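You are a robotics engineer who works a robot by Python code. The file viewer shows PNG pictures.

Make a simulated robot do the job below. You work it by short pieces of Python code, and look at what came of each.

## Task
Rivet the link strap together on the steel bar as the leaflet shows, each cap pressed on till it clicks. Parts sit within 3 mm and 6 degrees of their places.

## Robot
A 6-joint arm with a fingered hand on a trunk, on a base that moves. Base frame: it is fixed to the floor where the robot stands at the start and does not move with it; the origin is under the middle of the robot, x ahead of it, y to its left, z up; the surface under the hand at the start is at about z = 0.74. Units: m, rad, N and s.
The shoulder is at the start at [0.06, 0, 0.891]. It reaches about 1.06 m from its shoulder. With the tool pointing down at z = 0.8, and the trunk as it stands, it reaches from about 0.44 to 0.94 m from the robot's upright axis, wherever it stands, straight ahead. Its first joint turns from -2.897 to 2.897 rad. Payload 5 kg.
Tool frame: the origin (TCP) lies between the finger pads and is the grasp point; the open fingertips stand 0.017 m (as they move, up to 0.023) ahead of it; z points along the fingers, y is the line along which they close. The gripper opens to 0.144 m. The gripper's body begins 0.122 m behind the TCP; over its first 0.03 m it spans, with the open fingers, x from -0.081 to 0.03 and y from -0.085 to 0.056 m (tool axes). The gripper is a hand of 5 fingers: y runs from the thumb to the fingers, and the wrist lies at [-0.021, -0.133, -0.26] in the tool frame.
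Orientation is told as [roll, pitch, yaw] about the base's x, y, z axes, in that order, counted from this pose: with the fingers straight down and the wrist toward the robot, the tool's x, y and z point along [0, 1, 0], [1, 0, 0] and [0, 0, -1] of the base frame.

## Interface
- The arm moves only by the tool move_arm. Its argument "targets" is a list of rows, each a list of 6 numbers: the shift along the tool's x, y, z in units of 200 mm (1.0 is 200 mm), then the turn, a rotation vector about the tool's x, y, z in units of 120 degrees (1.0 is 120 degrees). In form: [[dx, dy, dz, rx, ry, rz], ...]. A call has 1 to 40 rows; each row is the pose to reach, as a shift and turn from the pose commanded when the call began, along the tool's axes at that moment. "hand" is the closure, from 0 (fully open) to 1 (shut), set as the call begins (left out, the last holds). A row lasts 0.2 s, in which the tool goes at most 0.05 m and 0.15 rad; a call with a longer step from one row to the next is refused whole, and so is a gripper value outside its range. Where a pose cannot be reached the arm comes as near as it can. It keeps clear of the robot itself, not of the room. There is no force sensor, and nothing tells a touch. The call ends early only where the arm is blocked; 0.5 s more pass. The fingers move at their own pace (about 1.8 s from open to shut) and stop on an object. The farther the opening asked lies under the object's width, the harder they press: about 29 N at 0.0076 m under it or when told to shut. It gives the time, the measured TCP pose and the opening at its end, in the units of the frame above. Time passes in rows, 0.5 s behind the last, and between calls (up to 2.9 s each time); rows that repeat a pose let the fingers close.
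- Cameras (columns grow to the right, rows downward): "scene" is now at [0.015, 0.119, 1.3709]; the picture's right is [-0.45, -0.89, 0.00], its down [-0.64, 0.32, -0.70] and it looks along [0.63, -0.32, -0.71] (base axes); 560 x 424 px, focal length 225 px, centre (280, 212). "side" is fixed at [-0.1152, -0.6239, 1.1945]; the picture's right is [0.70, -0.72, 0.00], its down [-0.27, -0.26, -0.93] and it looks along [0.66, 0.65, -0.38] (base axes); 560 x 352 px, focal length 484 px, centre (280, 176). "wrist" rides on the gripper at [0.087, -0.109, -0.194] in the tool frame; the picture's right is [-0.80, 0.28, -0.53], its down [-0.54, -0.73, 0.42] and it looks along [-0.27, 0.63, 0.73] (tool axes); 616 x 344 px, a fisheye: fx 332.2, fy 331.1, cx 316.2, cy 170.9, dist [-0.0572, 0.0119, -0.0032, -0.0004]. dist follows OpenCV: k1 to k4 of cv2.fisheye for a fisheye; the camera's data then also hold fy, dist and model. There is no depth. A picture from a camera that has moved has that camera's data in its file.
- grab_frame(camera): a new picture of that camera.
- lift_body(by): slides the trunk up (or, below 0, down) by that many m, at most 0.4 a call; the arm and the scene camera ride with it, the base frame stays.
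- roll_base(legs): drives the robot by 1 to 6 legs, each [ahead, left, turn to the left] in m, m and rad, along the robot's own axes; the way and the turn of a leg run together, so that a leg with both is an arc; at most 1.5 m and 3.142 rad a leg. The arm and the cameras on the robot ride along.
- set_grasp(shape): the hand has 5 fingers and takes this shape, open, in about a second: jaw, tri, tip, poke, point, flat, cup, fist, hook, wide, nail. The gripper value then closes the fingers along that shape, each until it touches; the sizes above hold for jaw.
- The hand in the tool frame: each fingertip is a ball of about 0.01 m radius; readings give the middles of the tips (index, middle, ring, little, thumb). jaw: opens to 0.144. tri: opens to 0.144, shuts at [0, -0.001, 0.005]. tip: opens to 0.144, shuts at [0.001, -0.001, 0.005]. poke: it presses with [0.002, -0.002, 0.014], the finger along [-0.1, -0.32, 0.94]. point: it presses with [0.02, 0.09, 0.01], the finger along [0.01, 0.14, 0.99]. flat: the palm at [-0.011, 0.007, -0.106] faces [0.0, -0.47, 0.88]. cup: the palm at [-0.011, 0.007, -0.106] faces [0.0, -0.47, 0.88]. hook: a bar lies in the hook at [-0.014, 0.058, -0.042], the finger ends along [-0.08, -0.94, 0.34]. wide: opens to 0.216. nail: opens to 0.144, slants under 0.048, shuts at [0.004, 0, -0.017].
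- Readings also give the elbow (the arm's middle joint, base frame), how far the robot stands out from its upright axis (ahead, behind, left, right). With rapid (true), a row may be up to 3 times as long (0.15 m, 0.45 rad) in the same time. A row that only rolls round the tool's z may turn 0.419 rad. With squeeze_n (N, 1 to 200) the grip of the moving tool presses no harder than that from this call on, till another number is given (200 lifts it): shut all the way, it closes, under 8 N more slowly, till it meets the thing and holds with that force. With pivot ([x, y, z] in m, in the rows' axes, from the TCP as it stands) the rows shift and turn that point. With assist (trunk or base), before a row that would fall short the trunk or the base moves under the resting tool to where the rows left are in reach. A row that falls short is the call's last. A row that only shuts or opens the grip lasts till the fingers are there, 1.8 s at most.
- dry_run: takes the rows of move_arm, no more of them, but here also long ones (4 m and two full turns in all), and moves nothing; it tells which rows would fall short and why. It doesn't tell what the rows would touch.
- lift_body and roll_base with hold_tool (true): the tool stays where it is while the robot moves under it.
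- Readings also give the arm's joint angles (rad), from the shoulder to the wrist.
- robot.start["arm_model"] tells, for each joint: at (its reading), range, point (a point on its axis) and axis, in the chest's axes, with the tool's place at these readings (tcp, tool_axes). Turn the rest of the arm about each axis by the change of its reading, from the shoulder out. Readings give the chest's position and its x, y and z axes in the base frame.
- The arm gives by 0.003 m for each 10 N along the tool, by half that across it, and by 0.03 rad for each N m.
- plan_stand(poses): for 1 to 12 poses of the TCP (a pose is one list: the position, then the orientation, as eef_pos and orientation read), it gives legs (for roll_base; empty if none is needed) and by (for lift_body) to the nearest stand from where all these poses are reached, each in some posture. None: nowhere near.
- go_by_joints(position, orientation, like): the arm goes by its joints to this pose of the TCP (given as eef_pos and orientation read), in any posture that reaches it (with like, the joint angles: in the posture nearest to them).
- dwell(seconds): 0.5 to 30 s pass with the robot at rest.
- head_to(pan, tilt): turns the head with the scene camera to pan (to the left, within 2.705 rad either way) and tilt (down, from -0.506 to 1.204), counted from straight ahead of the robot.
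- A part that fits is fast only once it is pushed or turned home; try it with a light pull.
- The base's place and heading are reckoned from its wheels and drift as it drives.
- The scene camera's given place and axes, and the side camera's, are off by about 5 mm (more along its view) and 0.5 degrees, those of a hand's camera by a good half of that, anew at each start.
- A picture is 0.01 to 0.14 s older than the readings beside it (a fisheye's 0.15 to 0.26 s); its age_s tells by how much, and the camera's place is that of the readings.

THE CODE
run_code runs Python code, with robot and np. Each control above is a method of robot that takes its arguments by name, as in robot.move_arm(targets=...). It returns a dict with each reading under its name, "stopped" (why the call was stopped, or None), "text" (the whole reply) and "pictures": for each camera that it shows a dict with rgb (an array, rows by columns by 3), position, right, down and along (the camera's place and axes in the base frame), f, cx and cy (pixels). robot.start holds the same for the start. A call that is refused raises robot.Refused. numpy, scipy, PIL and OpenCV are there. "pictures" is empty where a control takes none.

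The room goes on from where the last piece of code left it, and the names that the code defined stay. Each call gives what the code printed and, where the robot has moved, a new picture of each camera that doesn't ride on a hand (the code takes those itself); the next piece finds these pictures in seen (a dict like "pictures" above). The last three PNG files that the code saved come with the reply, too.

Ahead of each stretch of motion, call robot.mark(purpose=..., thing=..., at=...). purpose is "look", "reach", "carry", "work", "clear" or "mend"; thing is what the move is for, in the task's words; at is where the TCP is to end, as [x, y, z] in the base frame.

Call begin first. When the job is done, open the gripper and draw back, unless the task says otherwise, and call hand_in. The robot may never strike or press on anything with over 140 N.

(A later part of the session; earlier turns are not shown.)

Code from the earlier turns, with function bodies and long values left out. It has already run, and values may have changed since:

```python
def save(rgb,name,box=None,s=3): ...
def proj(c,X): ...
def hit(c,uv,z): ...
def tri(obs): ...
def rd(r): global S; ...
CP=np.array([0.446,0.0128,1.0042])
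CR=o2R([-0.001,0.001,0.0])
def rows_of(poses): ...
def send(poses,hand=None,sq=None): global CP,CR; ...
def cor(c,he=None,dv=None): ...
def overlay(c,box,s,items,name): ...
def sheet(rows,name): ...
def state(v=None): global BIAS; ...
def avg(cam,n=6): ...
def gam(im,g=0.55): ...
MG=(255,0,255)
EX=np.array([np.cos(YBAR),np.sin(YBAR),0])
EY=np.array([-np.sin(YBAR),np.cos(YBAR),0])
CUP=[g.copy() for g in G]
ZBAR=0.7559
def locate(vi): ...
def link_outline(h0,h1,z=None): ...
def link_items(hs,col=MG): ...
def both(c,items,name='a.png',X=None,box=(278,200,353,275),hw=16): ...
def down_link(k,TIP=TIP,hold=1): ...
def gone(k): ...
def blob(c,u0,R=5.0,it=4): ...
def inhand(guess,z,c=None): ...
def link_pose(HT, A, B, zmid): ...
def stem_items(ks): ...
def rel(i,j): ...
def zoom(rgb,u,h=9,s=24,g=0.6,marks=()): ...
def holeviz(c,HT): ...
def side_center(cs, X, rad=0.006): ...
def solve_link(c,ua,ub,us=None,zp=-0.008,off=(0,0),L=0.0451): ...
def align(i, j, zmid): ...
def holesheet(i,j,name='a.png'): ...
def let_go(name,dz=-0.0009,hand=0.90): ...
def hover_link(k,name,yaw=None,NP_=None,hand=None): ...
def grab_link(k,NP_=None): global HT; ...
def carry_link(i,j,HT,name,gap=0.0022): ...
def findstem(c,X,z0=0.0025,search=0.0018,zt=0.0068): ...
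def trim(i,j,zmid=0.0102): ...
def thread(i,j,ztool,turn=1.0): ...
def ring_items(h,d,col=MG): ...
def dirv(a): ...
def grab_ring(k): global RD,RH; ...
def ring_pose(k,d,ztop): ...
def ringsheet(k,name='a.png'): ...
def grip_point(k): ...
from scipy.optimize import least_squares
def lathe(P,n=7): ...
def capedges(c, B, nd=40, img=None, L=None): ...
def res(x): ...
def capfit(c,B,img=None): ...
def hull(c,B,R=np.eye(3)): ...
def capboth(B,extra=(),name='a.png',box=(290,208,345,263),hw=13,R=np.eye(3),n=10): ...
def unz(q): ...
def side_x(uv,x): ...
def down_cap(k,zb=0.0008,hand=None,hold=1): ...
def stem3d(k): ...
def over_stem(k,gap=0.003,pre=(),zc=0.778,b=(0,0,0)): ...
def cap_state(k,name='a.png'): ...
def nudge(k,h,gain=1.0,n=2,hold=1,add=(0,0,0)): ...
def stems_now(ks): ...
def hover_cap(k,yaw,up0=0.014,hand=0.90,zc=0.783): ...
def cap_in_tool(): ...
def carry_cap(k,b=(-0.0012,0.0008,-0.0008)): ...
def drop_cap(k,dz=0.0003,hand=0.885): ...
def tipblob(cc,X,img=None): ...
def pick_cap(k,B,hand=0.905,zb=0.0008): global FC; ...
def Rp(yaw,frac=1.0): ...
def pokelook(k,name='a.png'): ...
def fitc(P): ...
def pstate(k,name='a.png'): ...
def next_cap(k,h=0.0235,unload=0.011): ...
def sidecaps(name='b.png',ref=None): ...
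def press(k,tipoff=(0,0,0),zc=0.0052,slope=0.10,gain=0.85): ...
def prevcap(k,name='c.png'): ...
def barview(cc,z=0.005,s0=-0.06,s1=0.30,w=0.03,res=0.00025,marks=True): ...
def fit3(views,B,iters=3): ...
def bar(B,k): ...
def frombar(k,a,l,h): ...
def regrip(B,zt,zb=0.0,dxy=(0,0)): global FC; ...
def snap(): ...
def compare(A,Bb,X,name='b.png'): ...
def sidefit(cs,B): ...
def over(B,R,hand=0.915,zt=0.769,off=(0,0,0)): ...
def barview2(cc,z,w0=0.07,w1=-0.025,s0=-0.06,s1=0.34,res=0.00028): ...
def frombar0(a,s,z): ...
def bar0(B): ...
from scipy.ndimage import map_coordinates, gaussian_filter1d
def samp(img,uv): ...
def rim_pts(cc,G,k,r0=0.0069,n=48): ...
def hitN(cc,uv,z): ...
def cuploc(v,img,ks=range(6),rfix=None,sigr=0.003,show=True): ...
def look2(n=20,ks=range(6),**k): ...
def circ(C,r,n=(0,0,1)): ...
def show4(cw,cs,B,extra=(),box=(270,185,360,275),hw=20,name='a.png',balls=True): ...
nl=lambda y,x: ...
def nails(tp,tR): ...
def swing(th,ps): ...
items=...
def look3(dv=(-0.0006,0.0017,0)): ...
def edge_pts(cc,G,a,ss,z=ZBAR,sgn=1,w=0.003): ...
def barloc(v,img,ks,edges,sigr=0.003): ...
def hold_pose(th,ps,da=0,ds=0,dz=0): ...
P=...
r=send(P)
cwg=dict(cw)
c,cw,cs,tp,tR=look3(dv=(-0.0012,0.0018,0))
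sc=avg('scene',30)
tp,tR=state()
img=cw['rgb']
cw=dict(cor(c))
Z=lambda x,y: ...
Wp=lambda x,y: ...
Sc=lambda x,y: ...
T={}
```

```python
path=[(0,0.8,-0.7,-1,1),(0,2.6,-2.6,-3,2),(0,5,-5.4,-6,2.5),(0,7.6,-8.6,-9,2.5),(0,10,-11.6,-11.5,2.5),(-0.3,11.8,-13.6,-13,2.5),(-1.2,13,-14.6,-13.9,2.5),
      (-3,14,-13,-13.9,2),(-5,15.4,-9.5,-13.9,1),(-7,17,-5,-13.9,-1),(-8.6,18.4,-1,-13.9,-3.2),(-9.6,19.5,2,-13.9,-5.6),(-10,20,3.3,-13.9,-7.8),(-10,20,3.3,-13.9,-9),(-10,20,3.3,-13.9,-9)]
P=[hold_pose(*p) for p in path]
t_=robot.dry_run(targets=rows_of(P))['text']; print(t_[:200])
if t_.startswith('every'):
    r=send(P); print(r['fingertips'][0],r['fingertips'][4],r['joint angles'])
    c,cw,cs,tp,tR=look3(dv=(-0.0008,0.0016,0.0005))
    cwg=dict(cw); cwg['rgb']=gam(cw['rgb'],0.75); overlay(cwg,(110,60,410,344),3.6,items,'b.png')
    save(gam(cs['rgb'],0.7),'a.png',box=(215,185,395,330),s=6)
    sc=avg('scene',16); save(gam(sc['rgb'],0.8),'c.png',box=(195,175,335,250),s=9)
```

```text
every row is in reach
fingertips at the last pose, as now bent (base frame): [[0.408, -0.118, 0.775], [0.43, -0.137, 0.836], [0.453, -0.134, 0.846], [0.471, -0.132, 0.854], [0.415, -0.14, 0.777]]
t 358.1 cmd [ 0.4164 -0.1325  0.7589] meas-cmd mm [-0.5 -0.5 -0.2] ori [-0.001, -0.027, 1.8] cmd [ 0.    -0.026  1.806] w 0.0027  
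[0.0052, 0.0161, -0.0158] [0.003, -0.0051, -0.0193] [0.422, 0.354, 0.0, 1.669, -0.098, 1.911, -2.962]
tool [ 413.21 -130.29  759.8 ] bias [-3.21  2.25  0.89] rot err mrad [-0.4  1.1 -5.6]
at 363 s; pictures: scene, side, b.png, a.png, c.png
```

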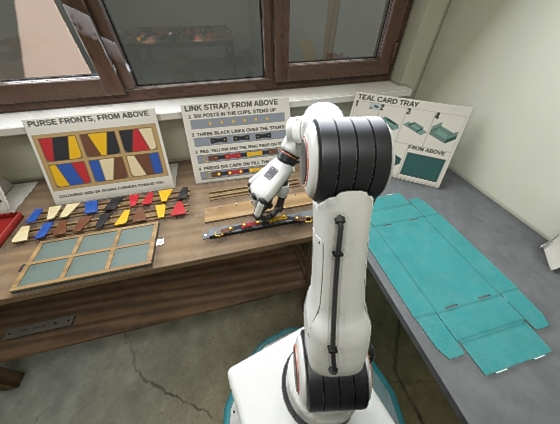

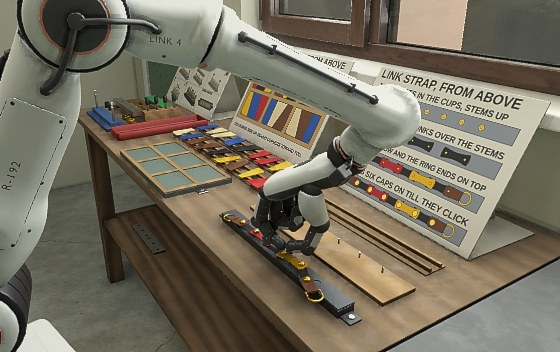

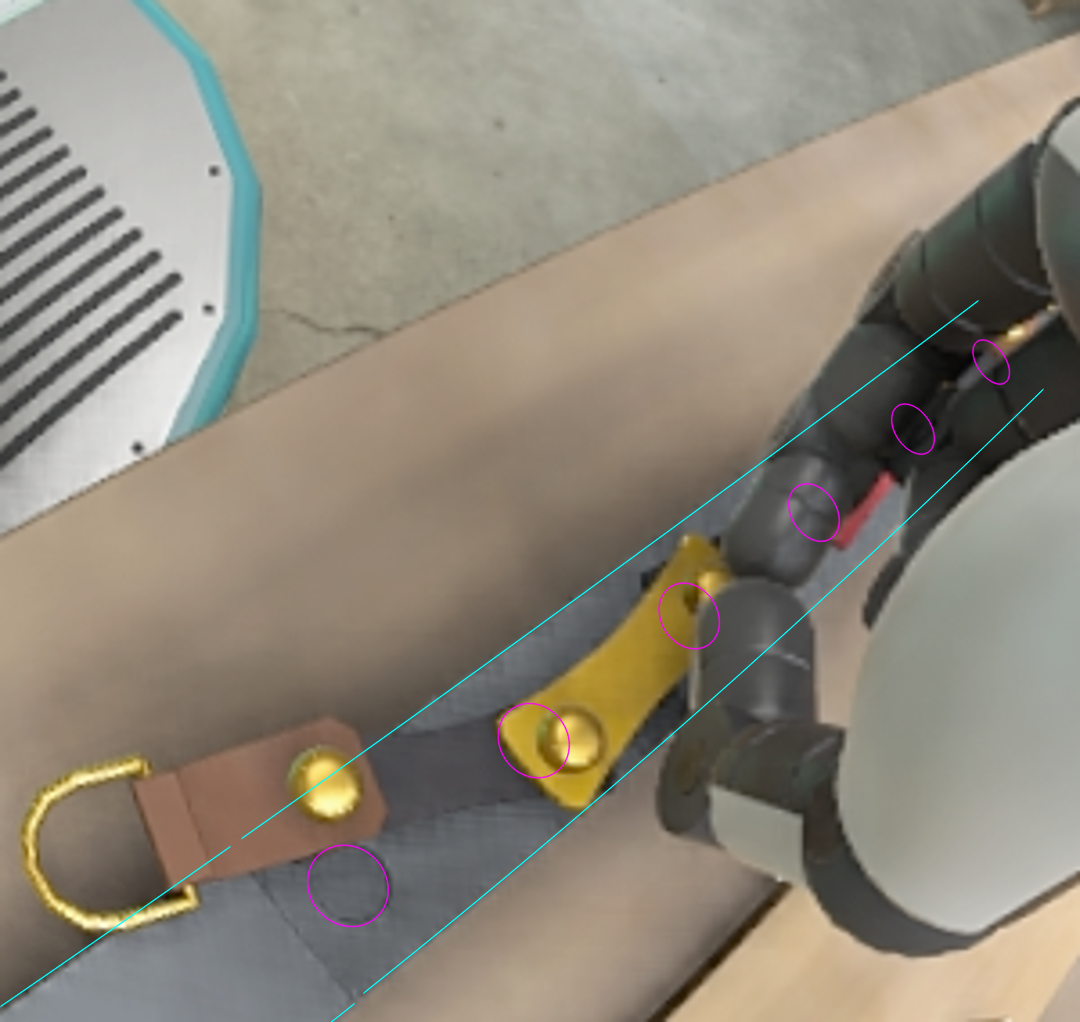

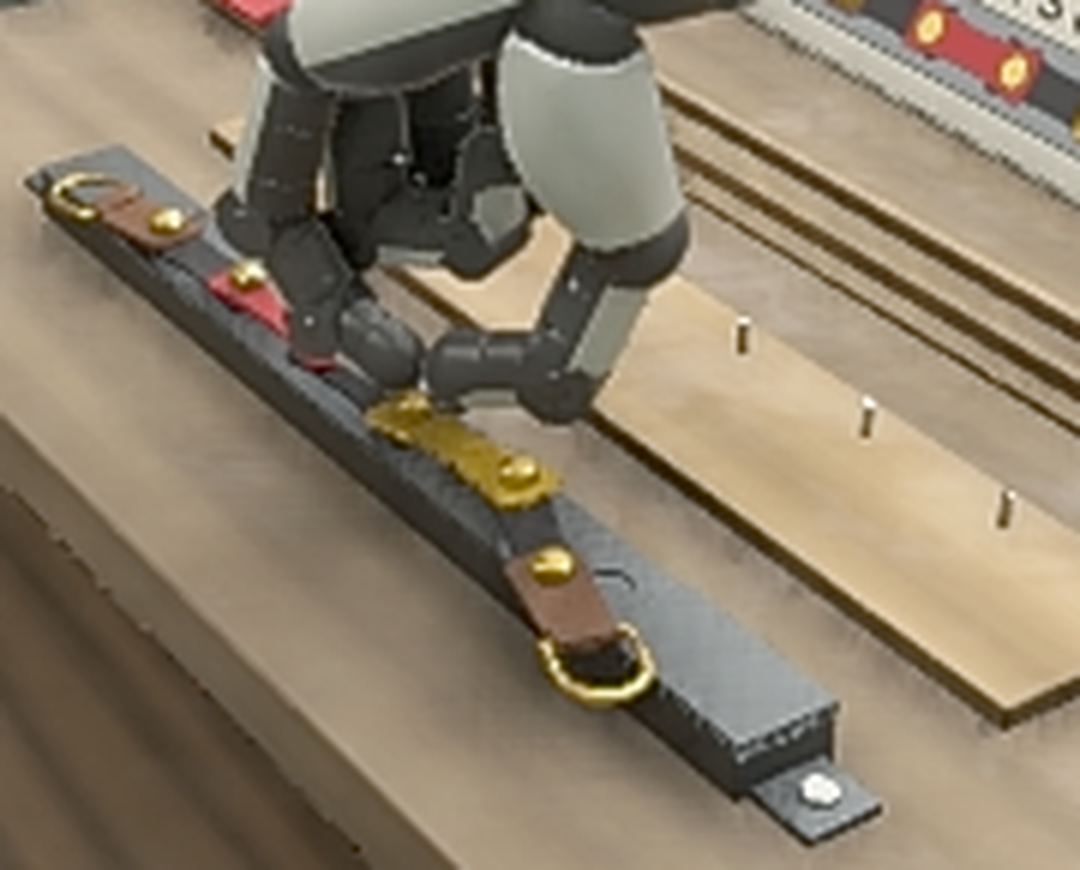

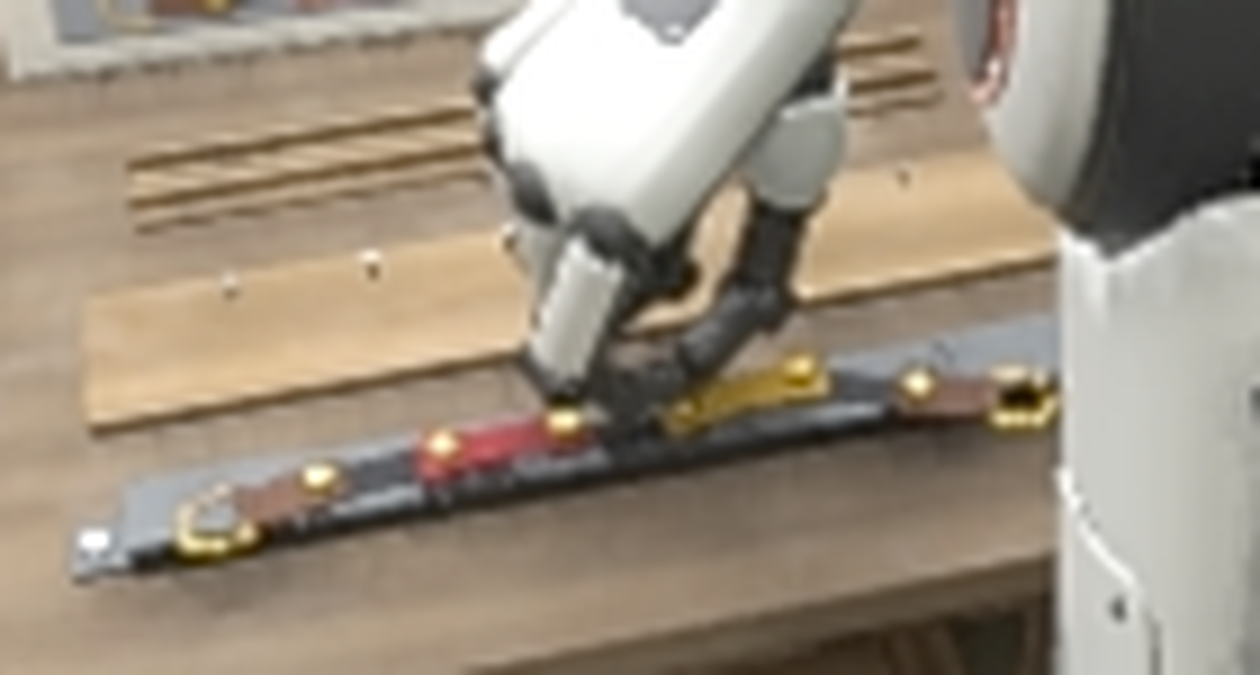

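```python
c,cw,cs,tp,tR=look3(dv=(-0.0008,0.0016,0.0005)); sc=avg('scene',30)
EDG=[(-16,np.r_[np.arange(115,185,6)],ZBAR,-1),(16,np.arange(195,232,5),ZBAR,1),(16,np.arange(242,275,5),ZBAR+.0025,1),(-16,np.arange(278,288,3),ZBAR+.0025,-1)]
def edge_pts(cc,G,a,ss,z=ZBAR,sgn=1,w=0.0025):
    out=[]; rr=np.arange(-w,w,0.00005)
    for s in ss:
        uv=proj(cc,frombar0(a,s,z)+rr[:,None]*EX); p=samp(G,uv); g=np.gradient(gaussian_filter1d(p,4))*sgn
        i=np.argmax(g[5:-5])+5; out.append((uv[i],g[i],rr[i]))
    return out
def barloc2(v,img,ks,edges,sigr=0.003):
    G=img.astype(float).mean(2); Gb=img[...,0].astype(float)-0.6*img[...,2]; d=v['dv'].copy(); sig=np.r_[[0.0013]*3,[sigr]*3]; d0=d.copy()
    for it in range(2):
        cc=cor(v,None,d); O=[(k,np.array([q[0] for q in rim_pts(cc,G,k) if q[1]>0.35])) for k in ks]; O=[o for o in O if len(o[1])>4]
        E=[(a,z,np.array([q[0] for q in edge_pts(cc,Gb,a,ss,z,sg) if q[1]>0.15])) for a,ss,z,sg in edges]; E=[e for e in E if len(e[2])>2]
        def f(x):
            cc=cor(v,None,x*1e-3)
            return np.concatenate([(np.linalg.norm((hitN(cc,u,ZBAR)-CUP[k])[:,:2],axis=1)-0.007)/0.0004 for k,u in O]+[((hitN(cc,u,z)-CUP[0])@EX-a*1e-3)/0.0004 for a,z,u in E]+[(x*1e-3-d0)/sig])
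        g=least_squares(f,d*1e3,loss='soft_l1',f_scale=1.0); d=g.x*1e-3
    v['dv']=d; print('dv',np.round(d*1e3,2),[(k,len(u)) for k,u in O],[len(e[2]) for e in E],'med',round(float(np.median(np.abs(g.fun))),2),'sd',np.round(np.sqrt(np.diag(np.linalg.inv(g.jac.T@g.jac))),2))
barloc2(c,cw['rgb'],[5],EDG); tp,tR=state(); img=cw['rgb']; cw=dict(cor(c)); cw['rgb']=img
cwg=dict(cw); cwg['rgb']=gam(cw['rgb'],0.75); overlay(cwg,(180,190,360,330),7,items,'b.png')
sheet([[zoom(cs['rgb'],proj(cs,frombar(k,0,0,9)),h=9,s=24,g=0.7,marks=[(proj(cs,hull(cs,frombar(k,0,0,7.5))),MG)]) for k in ks] for ks in ((0,1,2),(3,4,5))],'a.png')
sheet([[barview2(cw,0.7645,w0=0.03,w1=-0.035)],[barview2(cs,0.7645,w0=0.03,w1=-0.035)]],'c.png')
```

```text
tool [ 413.2  -130.22  759.85] bias [-3.22  2.32  0.93] rot err mrad [ 0.   1.3 -5.9]
dv [-0.55  2.05 -3.71 -0.02  0.18 -5.36] [(5, 47)] [12, 8, 4] med 0.38 sd [0.56 0.57 1.07 2.79 2.78 1.9 ]
tool [ 414.12 -130.09  755.63] bias [-2.29  2.45 -3.28] rot err mrad [  0.    1.5 -11.2]
at 363 s; pictures: b.png, a.png, c.png
```

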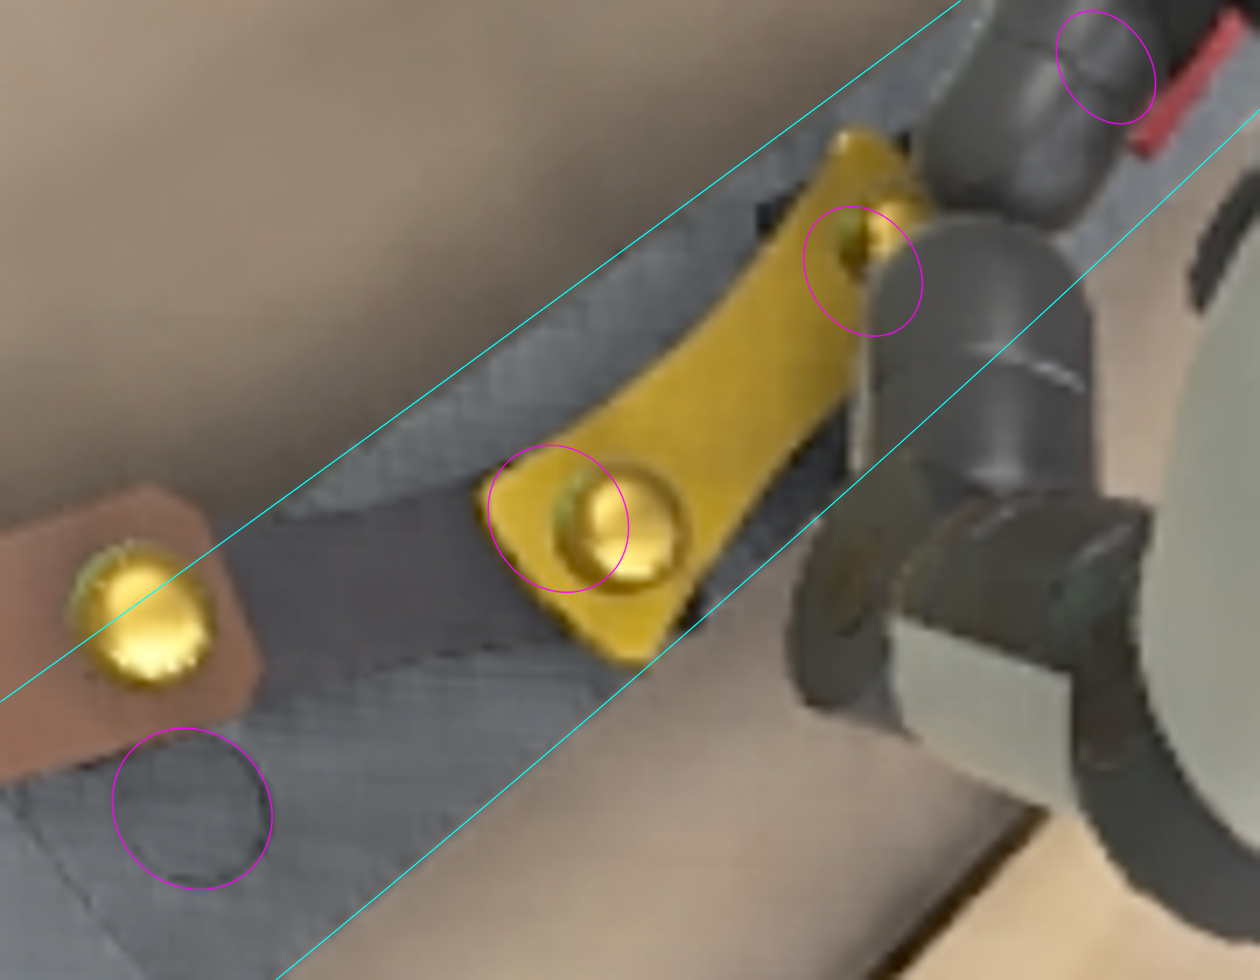

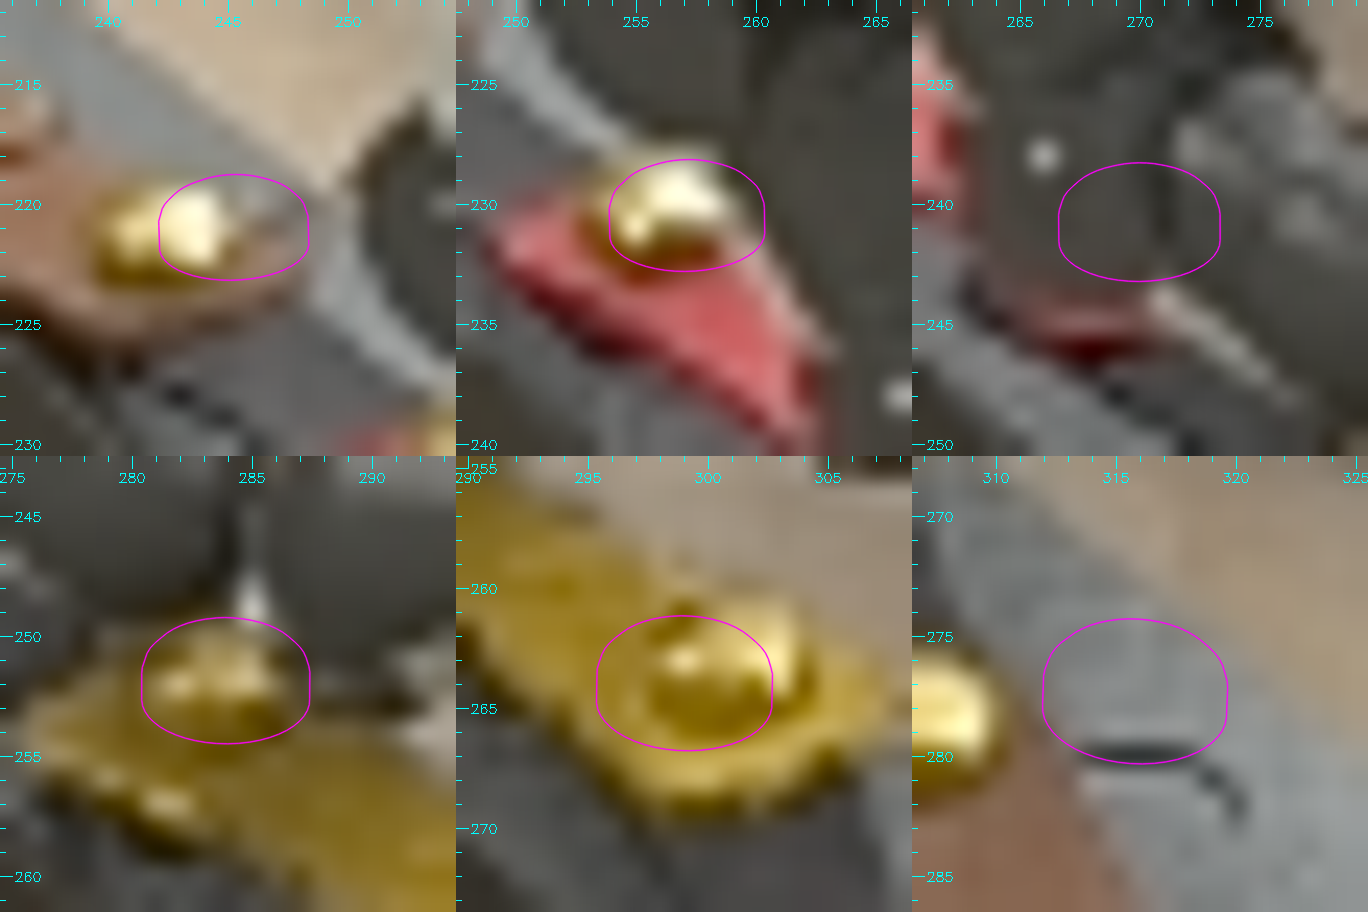

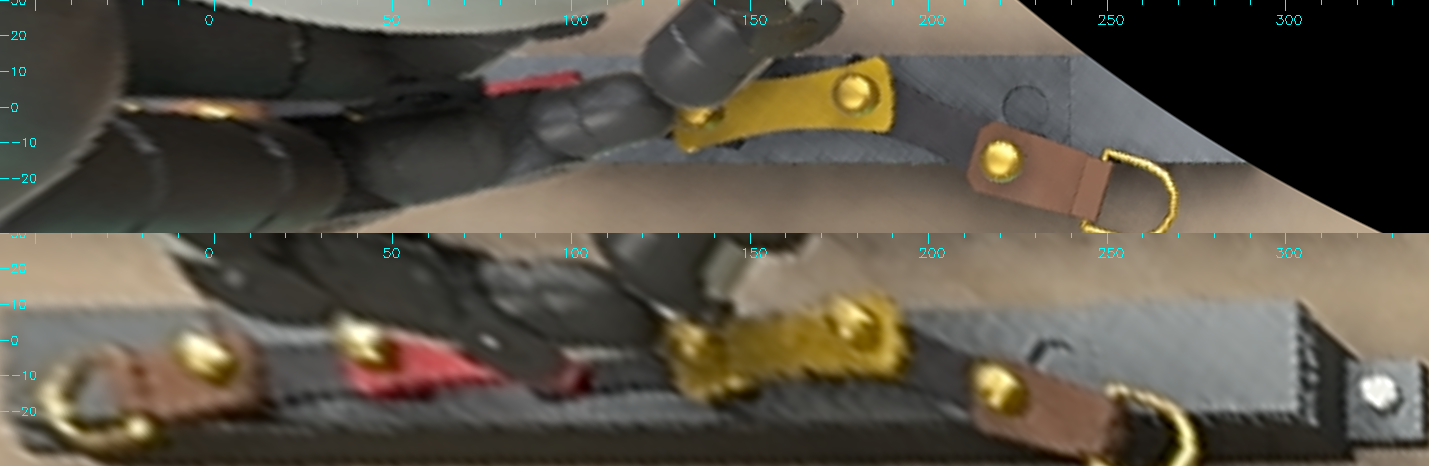

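```python
A0=(cw['rgb'],cs['rgb']); p0=CP.copy(); d=0.0011*EX+0.0003*EY
r=send([(p0+d*a+[0,0,z],CR) for a,z in [(0.7,-0.0005),(1,-0.0015),(1,-0.0028),(1,-0.004),(1,-0.0046),(1,-0.0046)]]); print(r['fingertips'][0],r['fingertips'][4],r['eef_pos'])
c,cw,cs,tp,tR=look3(dv=(-0.0008,0.0016,0.0))
barloc2(c,cw['rgb'],[5],EDG); tp,tR=state(); img=cw['rgb']; cw=dict(cor(c)); cw['rgb']=img
sheet([[zoom(cs['rgb'],proj(cs,frombar(k,0,0,9)),h=9,s=24,g=0.7,marks=[(proj(cs,hull(cs,frombar(k,0,0,5.0))),MG)]) for k in ks] for ks in ((0,1,2),(3,4,5))],'a.png')
sheet([[barview2(cw,0.7615,w0=0.03,w1=-0.035)],[barview2(cs,0.7615,w0=0.03,w1=-0.035)]],'c.png')
sheet([[zoom(x,(290,245),h=55,s=6,g=0.7) for x in (A0[0],cw['rgb'])]],'b.png')
```

```text
t 364.5 cmd [ 0.4176 -0.1325  0.7543] meas-cmd mm [ 0.1 -0.4  1.5] ori [0.002, -0.029, 1.799] cmd [ 0.    -0.026  1.806] w 0.0037  
[0.0044, 0.0157, -0.0175] [0.0026, -0.0048, -0.0184] [0.4177, -0.1329, 0.7558]
tool [ 414.52 -130.39  755.76] bias [-3.03  2.1   1.45] rot err mrad [ 2.6  1.8 -5.3]
dv [-0.07  1.99 -2.12  0.16 -0.28 -1.31] [(5, 47)] [12, 8, 4] med 0.47 sd [0.56 0.56 1.02 2.79 2.85 1.68]
tool [ 415.48 -130.05  753.68] bias [-2.08  2.44 -0.63] rot err mrad [ 2.8  1.5 -6.6]
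at 366 s; pictures: scene, side, a.png, c.png, b.png
```

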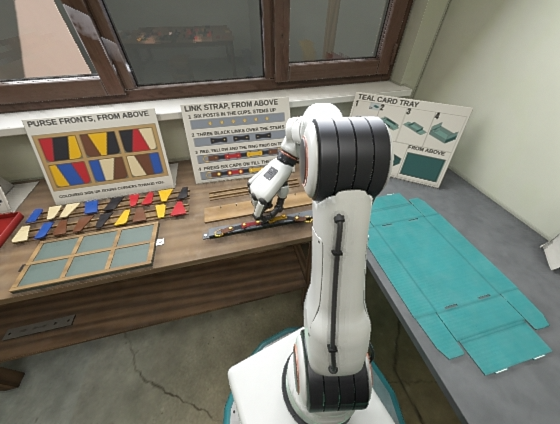

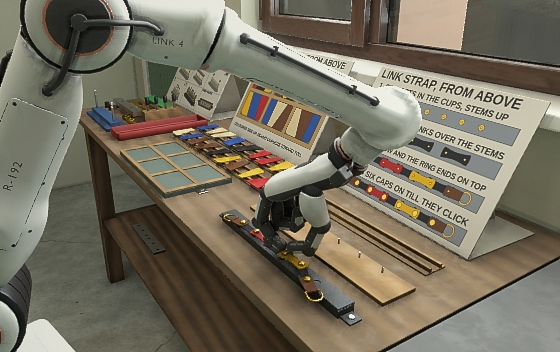

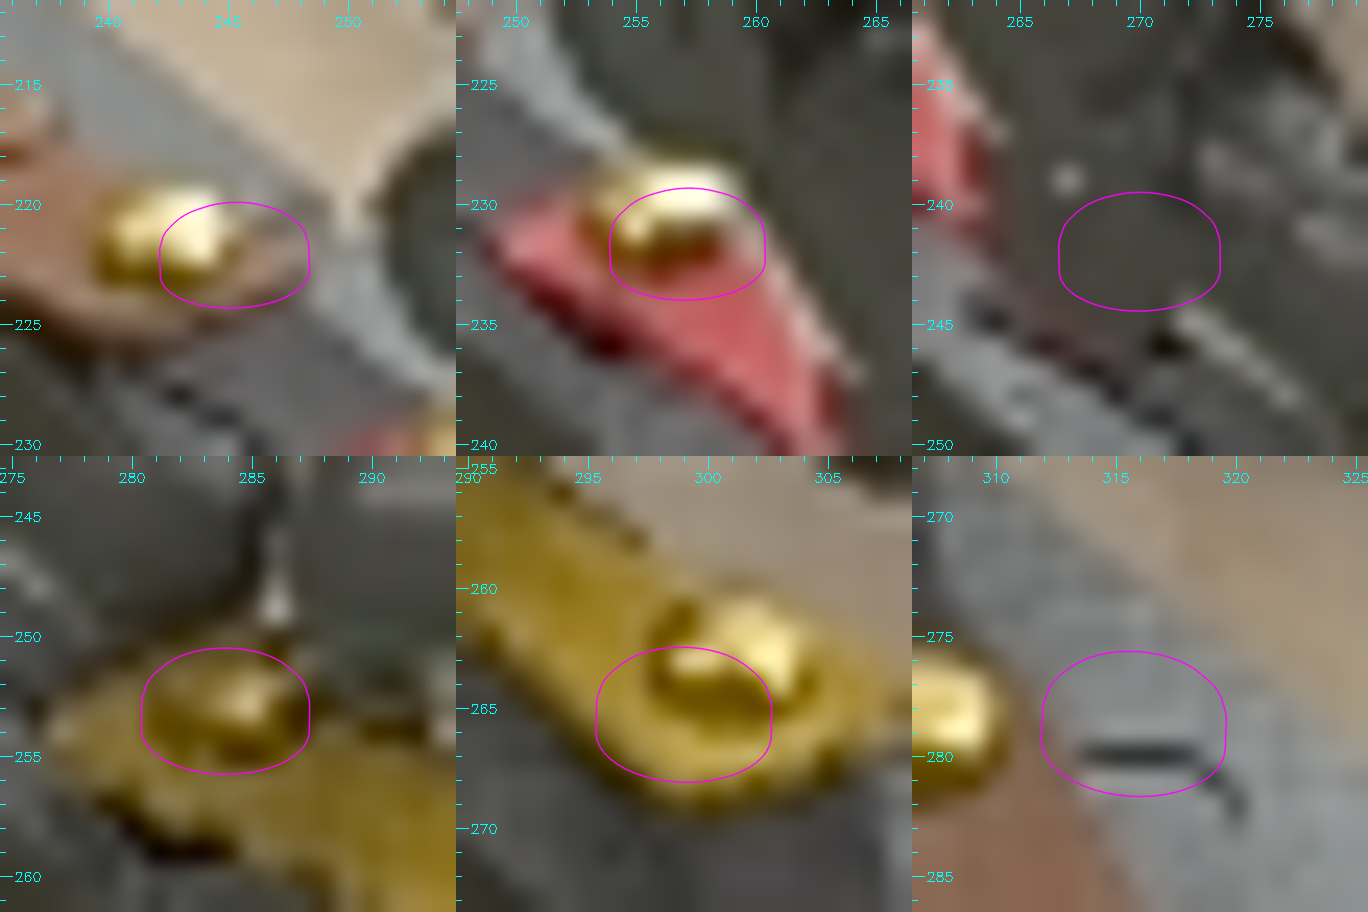

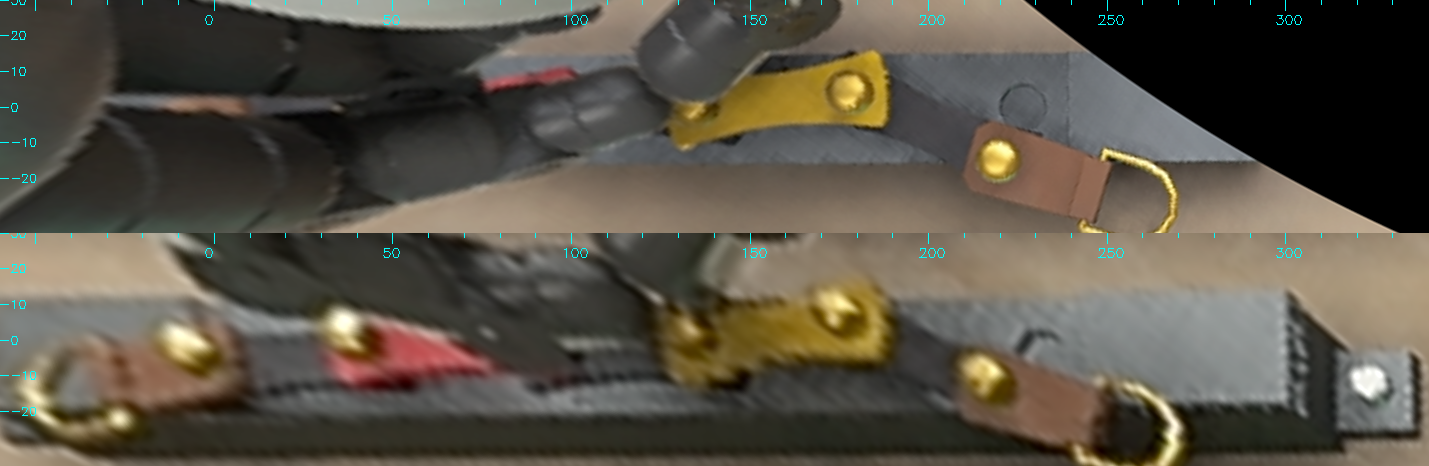

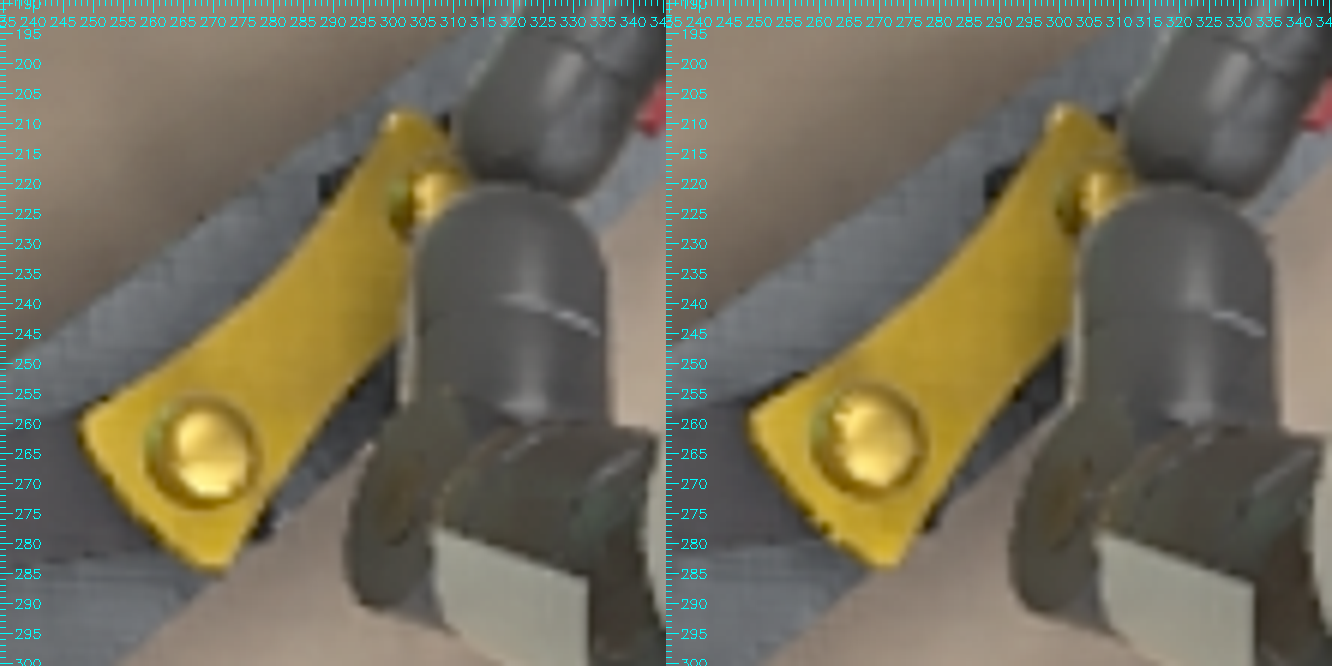

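```python
A0=(cw['rgb'],cs['rgb']); p0=CP+[0,0,-0.001]
r=send([(p0,CR)]*4,hand=0.85,sq=200); print(r['fingertips'][0],r['fingertips'][4],r['eef_pos'])
c,cw,cs,tp,tR=look3(dv=(-0.0004,0.0018,-0.001))
sheet([[zoom(cs['rgb'],proj(cs,frombar(k,0,0,9)),h=9,s=24,g=0.7,marks=[(proj(cs,hull(cs,frombar(k,0,0,5.0))),MG)]) for k in ks] for ks in ((0,1,2),(3,4,5))],'a.png')
sheet([[barview2(cw,0.7615,w0=0.03,w1=-0.035)],[barview2(cs,0.7615,w0=0.03,w1=-0.035)]],'c.png')
sheet([[zoom(x,(290,240),h=55,s=6,g=0.7) for x in (A0[0],cw['rgb'])]],'b.png')
```

```text
t 367.3 cmd [ 0.4176 -0.1325  0.7533] meas-cmd mm [0.1 0.2 0.6] ori [0.003, -0.028, 1.803] cmd [ 0.    -0.026  1.806] w 0.0225  
[0.0047, 0.023, -0.0155] [0.0031, -0.0221, -0.018] [0.4177, -0.1323, 0.7539]
tool [ 414.54 -130.69  751.95] bias [-3.01  1.8  -1.36] rot err mrad [ 0.1  1.4 -5.6]
at 372 s; pictures: scene, side, a.png, c.png, b.png
```

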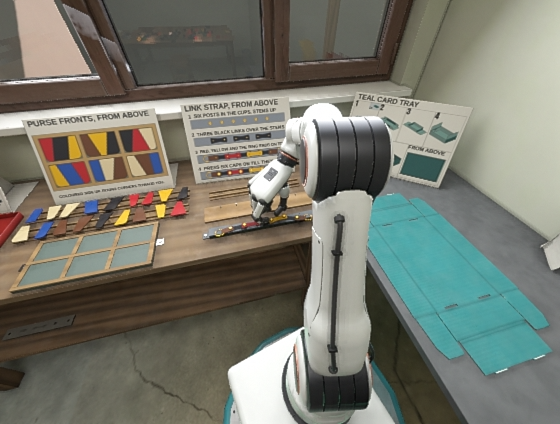

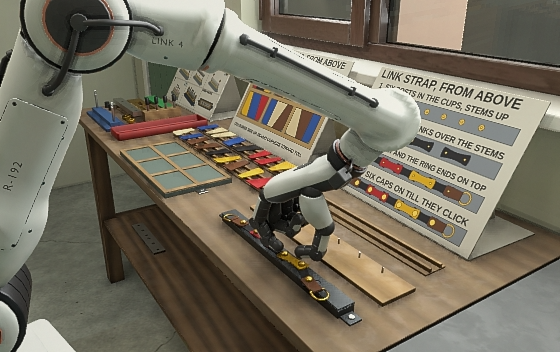

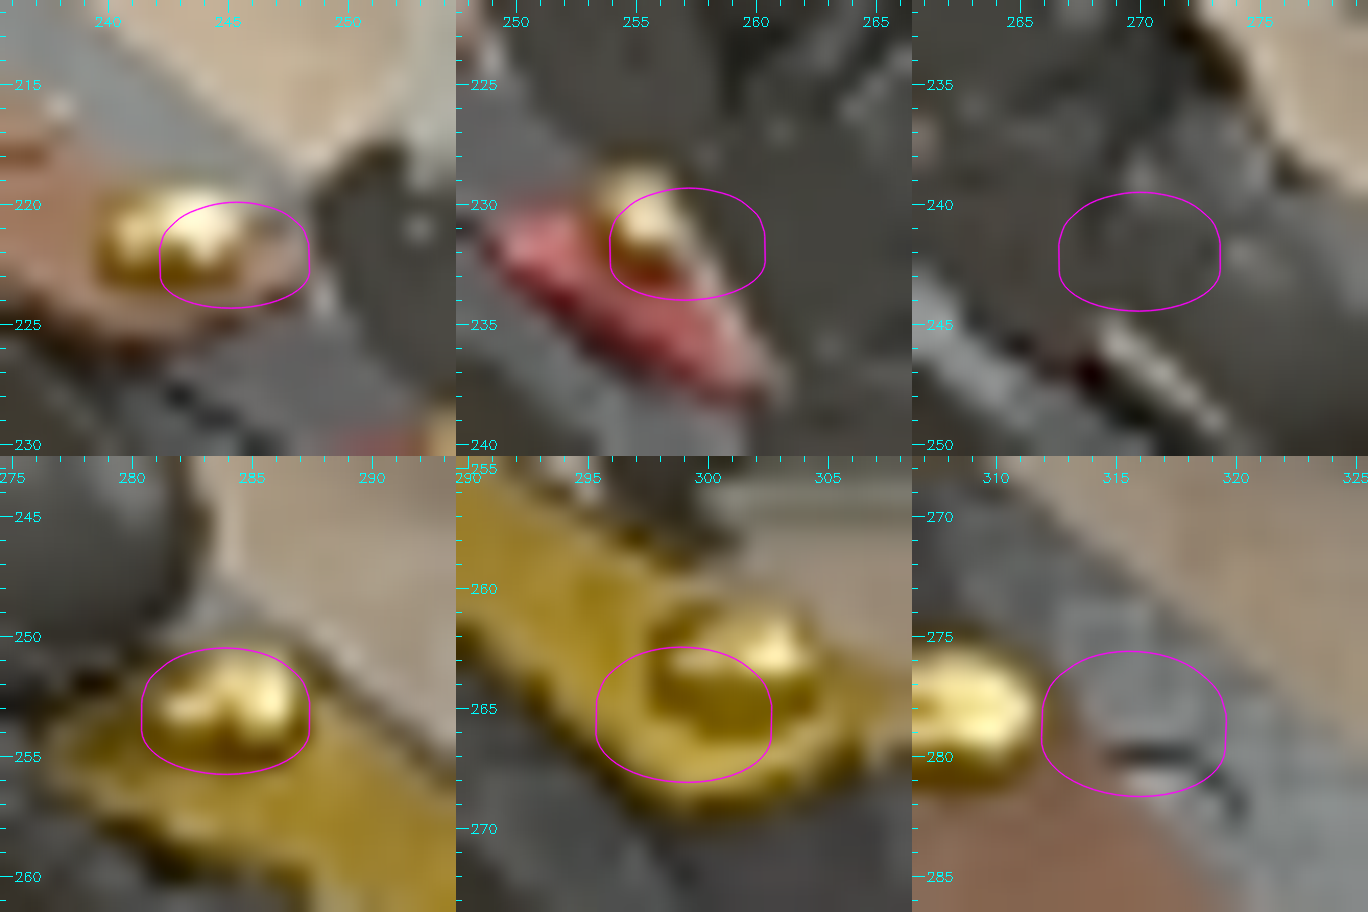

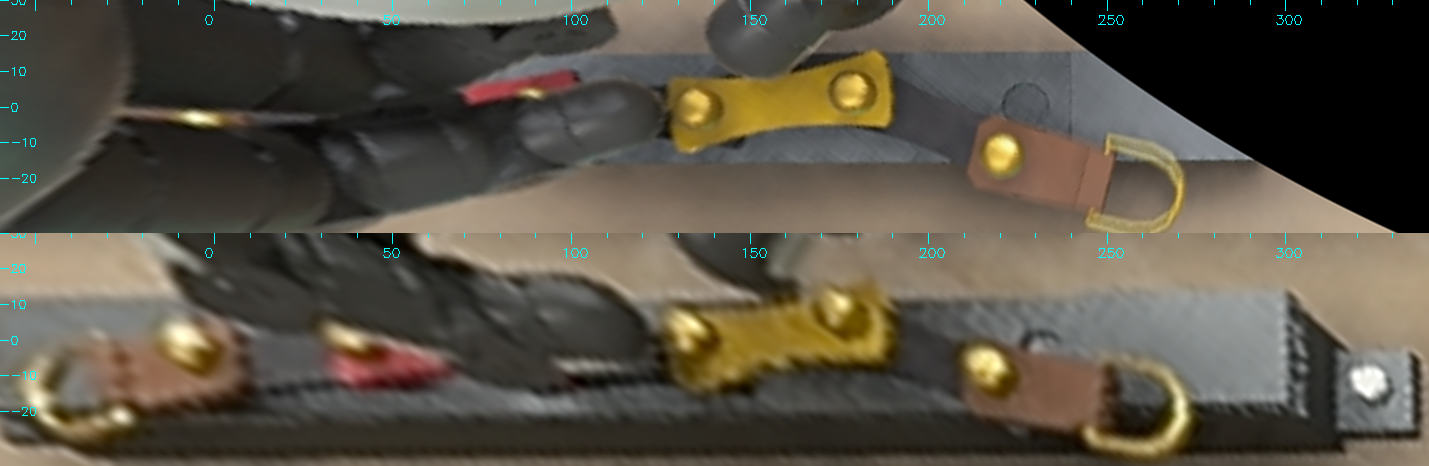

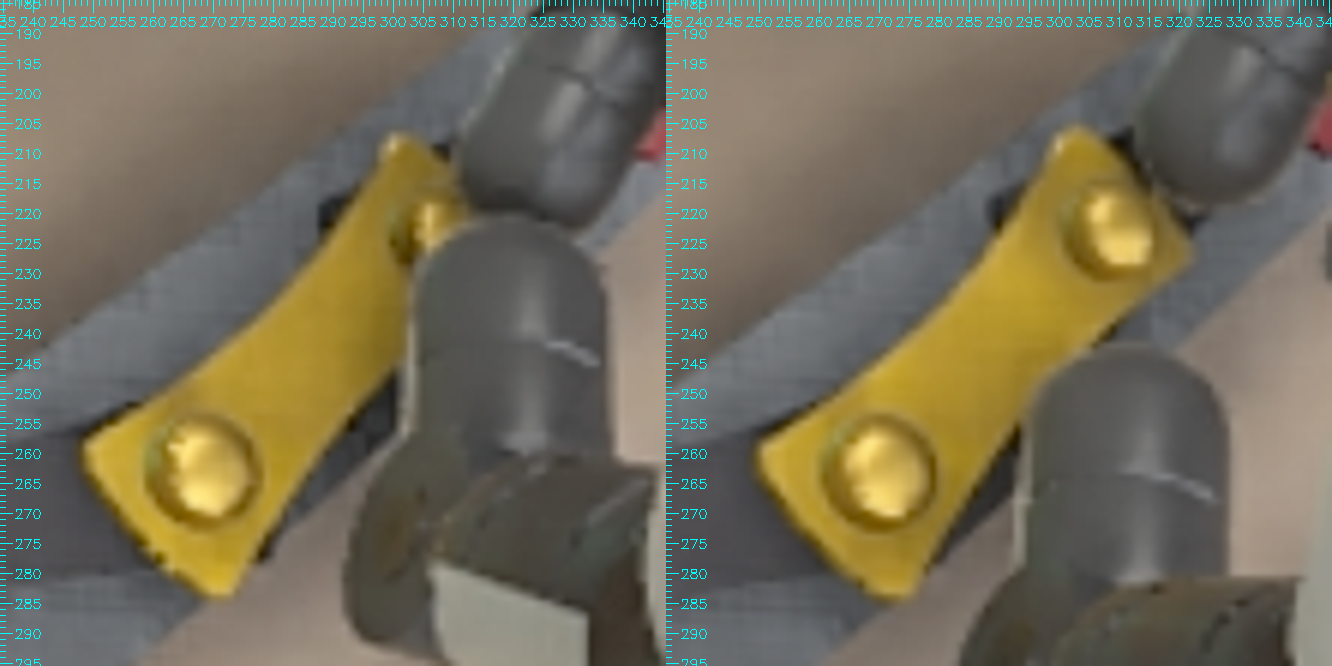

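```python
A0=(cw['rgb'],cs['rgb']); p0=CP.copy(); ey=tR[:,1]*[1,1,0]
robot.mark(purpose='clear',thing='link strap',at=[float(x) for x in p0+[0,0,0.014]])
r=send([(p0+ey*a+[0,0,z],CR) for a,z in [(0.0012,0.0008),(0.002,0.003),(0.002,0.007),(0.002,0.011),(0.002,0.014)]]); print(r['fingertips'][0],r['fingertips'][4],r['eef_pos'])
c,cw,cs,tp,tR=look3(dv=(-0.0004,0.0018,-0.001))
barloc2(c,cw['rgb'],[5],EDG); tp,tR=state(); img=cw['rgb']; cw=dict(cor(c)); cw['rgb']=img
sheet([[zoom(cs['rgb'],proj(cs,frombar(k,0,0,9)),h=9,s=24,g=0.7,marks=[(proj(cs,hull(cs,frombar(k,0,0,5.0))),MG)]) for k in ks] for ks in ((0,1,2),(3,4,5))],'a.png')
sheet([[barview2(cw,0.7625,w0=0.03,w1=-0.04)],[barview2(cs,0.7625,w0=0.03,w1=-0.04)]],'c.png')
save(gam(cs['rgb'],0.7),'b.png',box=(215,185,395,330),s=6)
```

```text
t 373.0 cmd [ 0.4171 -0.1305  0.7673] meas-cmd mm [ 0.7  0.4 -1.2] ori [0.001, -0.029, 1.803] cmd [ 0.    -0.026  1.806] w 0.0222  
[0.004, 0.022, -0.0162] [0.0031, -0.0221, -0.018] [0.4178, -0.1301, 0.7661]
tool [ 415.48 -128.09  765.66] bias [-1.62  2.46 -1.65] rot err mrad [ 1.2  0.4 -5.9]
dv [-1.47  1.57 -2.53 -0.48  1.01 -6.23] [(5, 38)] [12, 8, 4] med 0.58 sd [0.65 0.59 1.14 2.78 3.08 2.05]
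tool [ 415.05 -128.77  764.01] bias [-2.05  1.78 -3.3 ] rot err mrad [  0.8   1.4 -12.1]
at 373 s; pictures: scene, side, a.png, c.png, b.png
```

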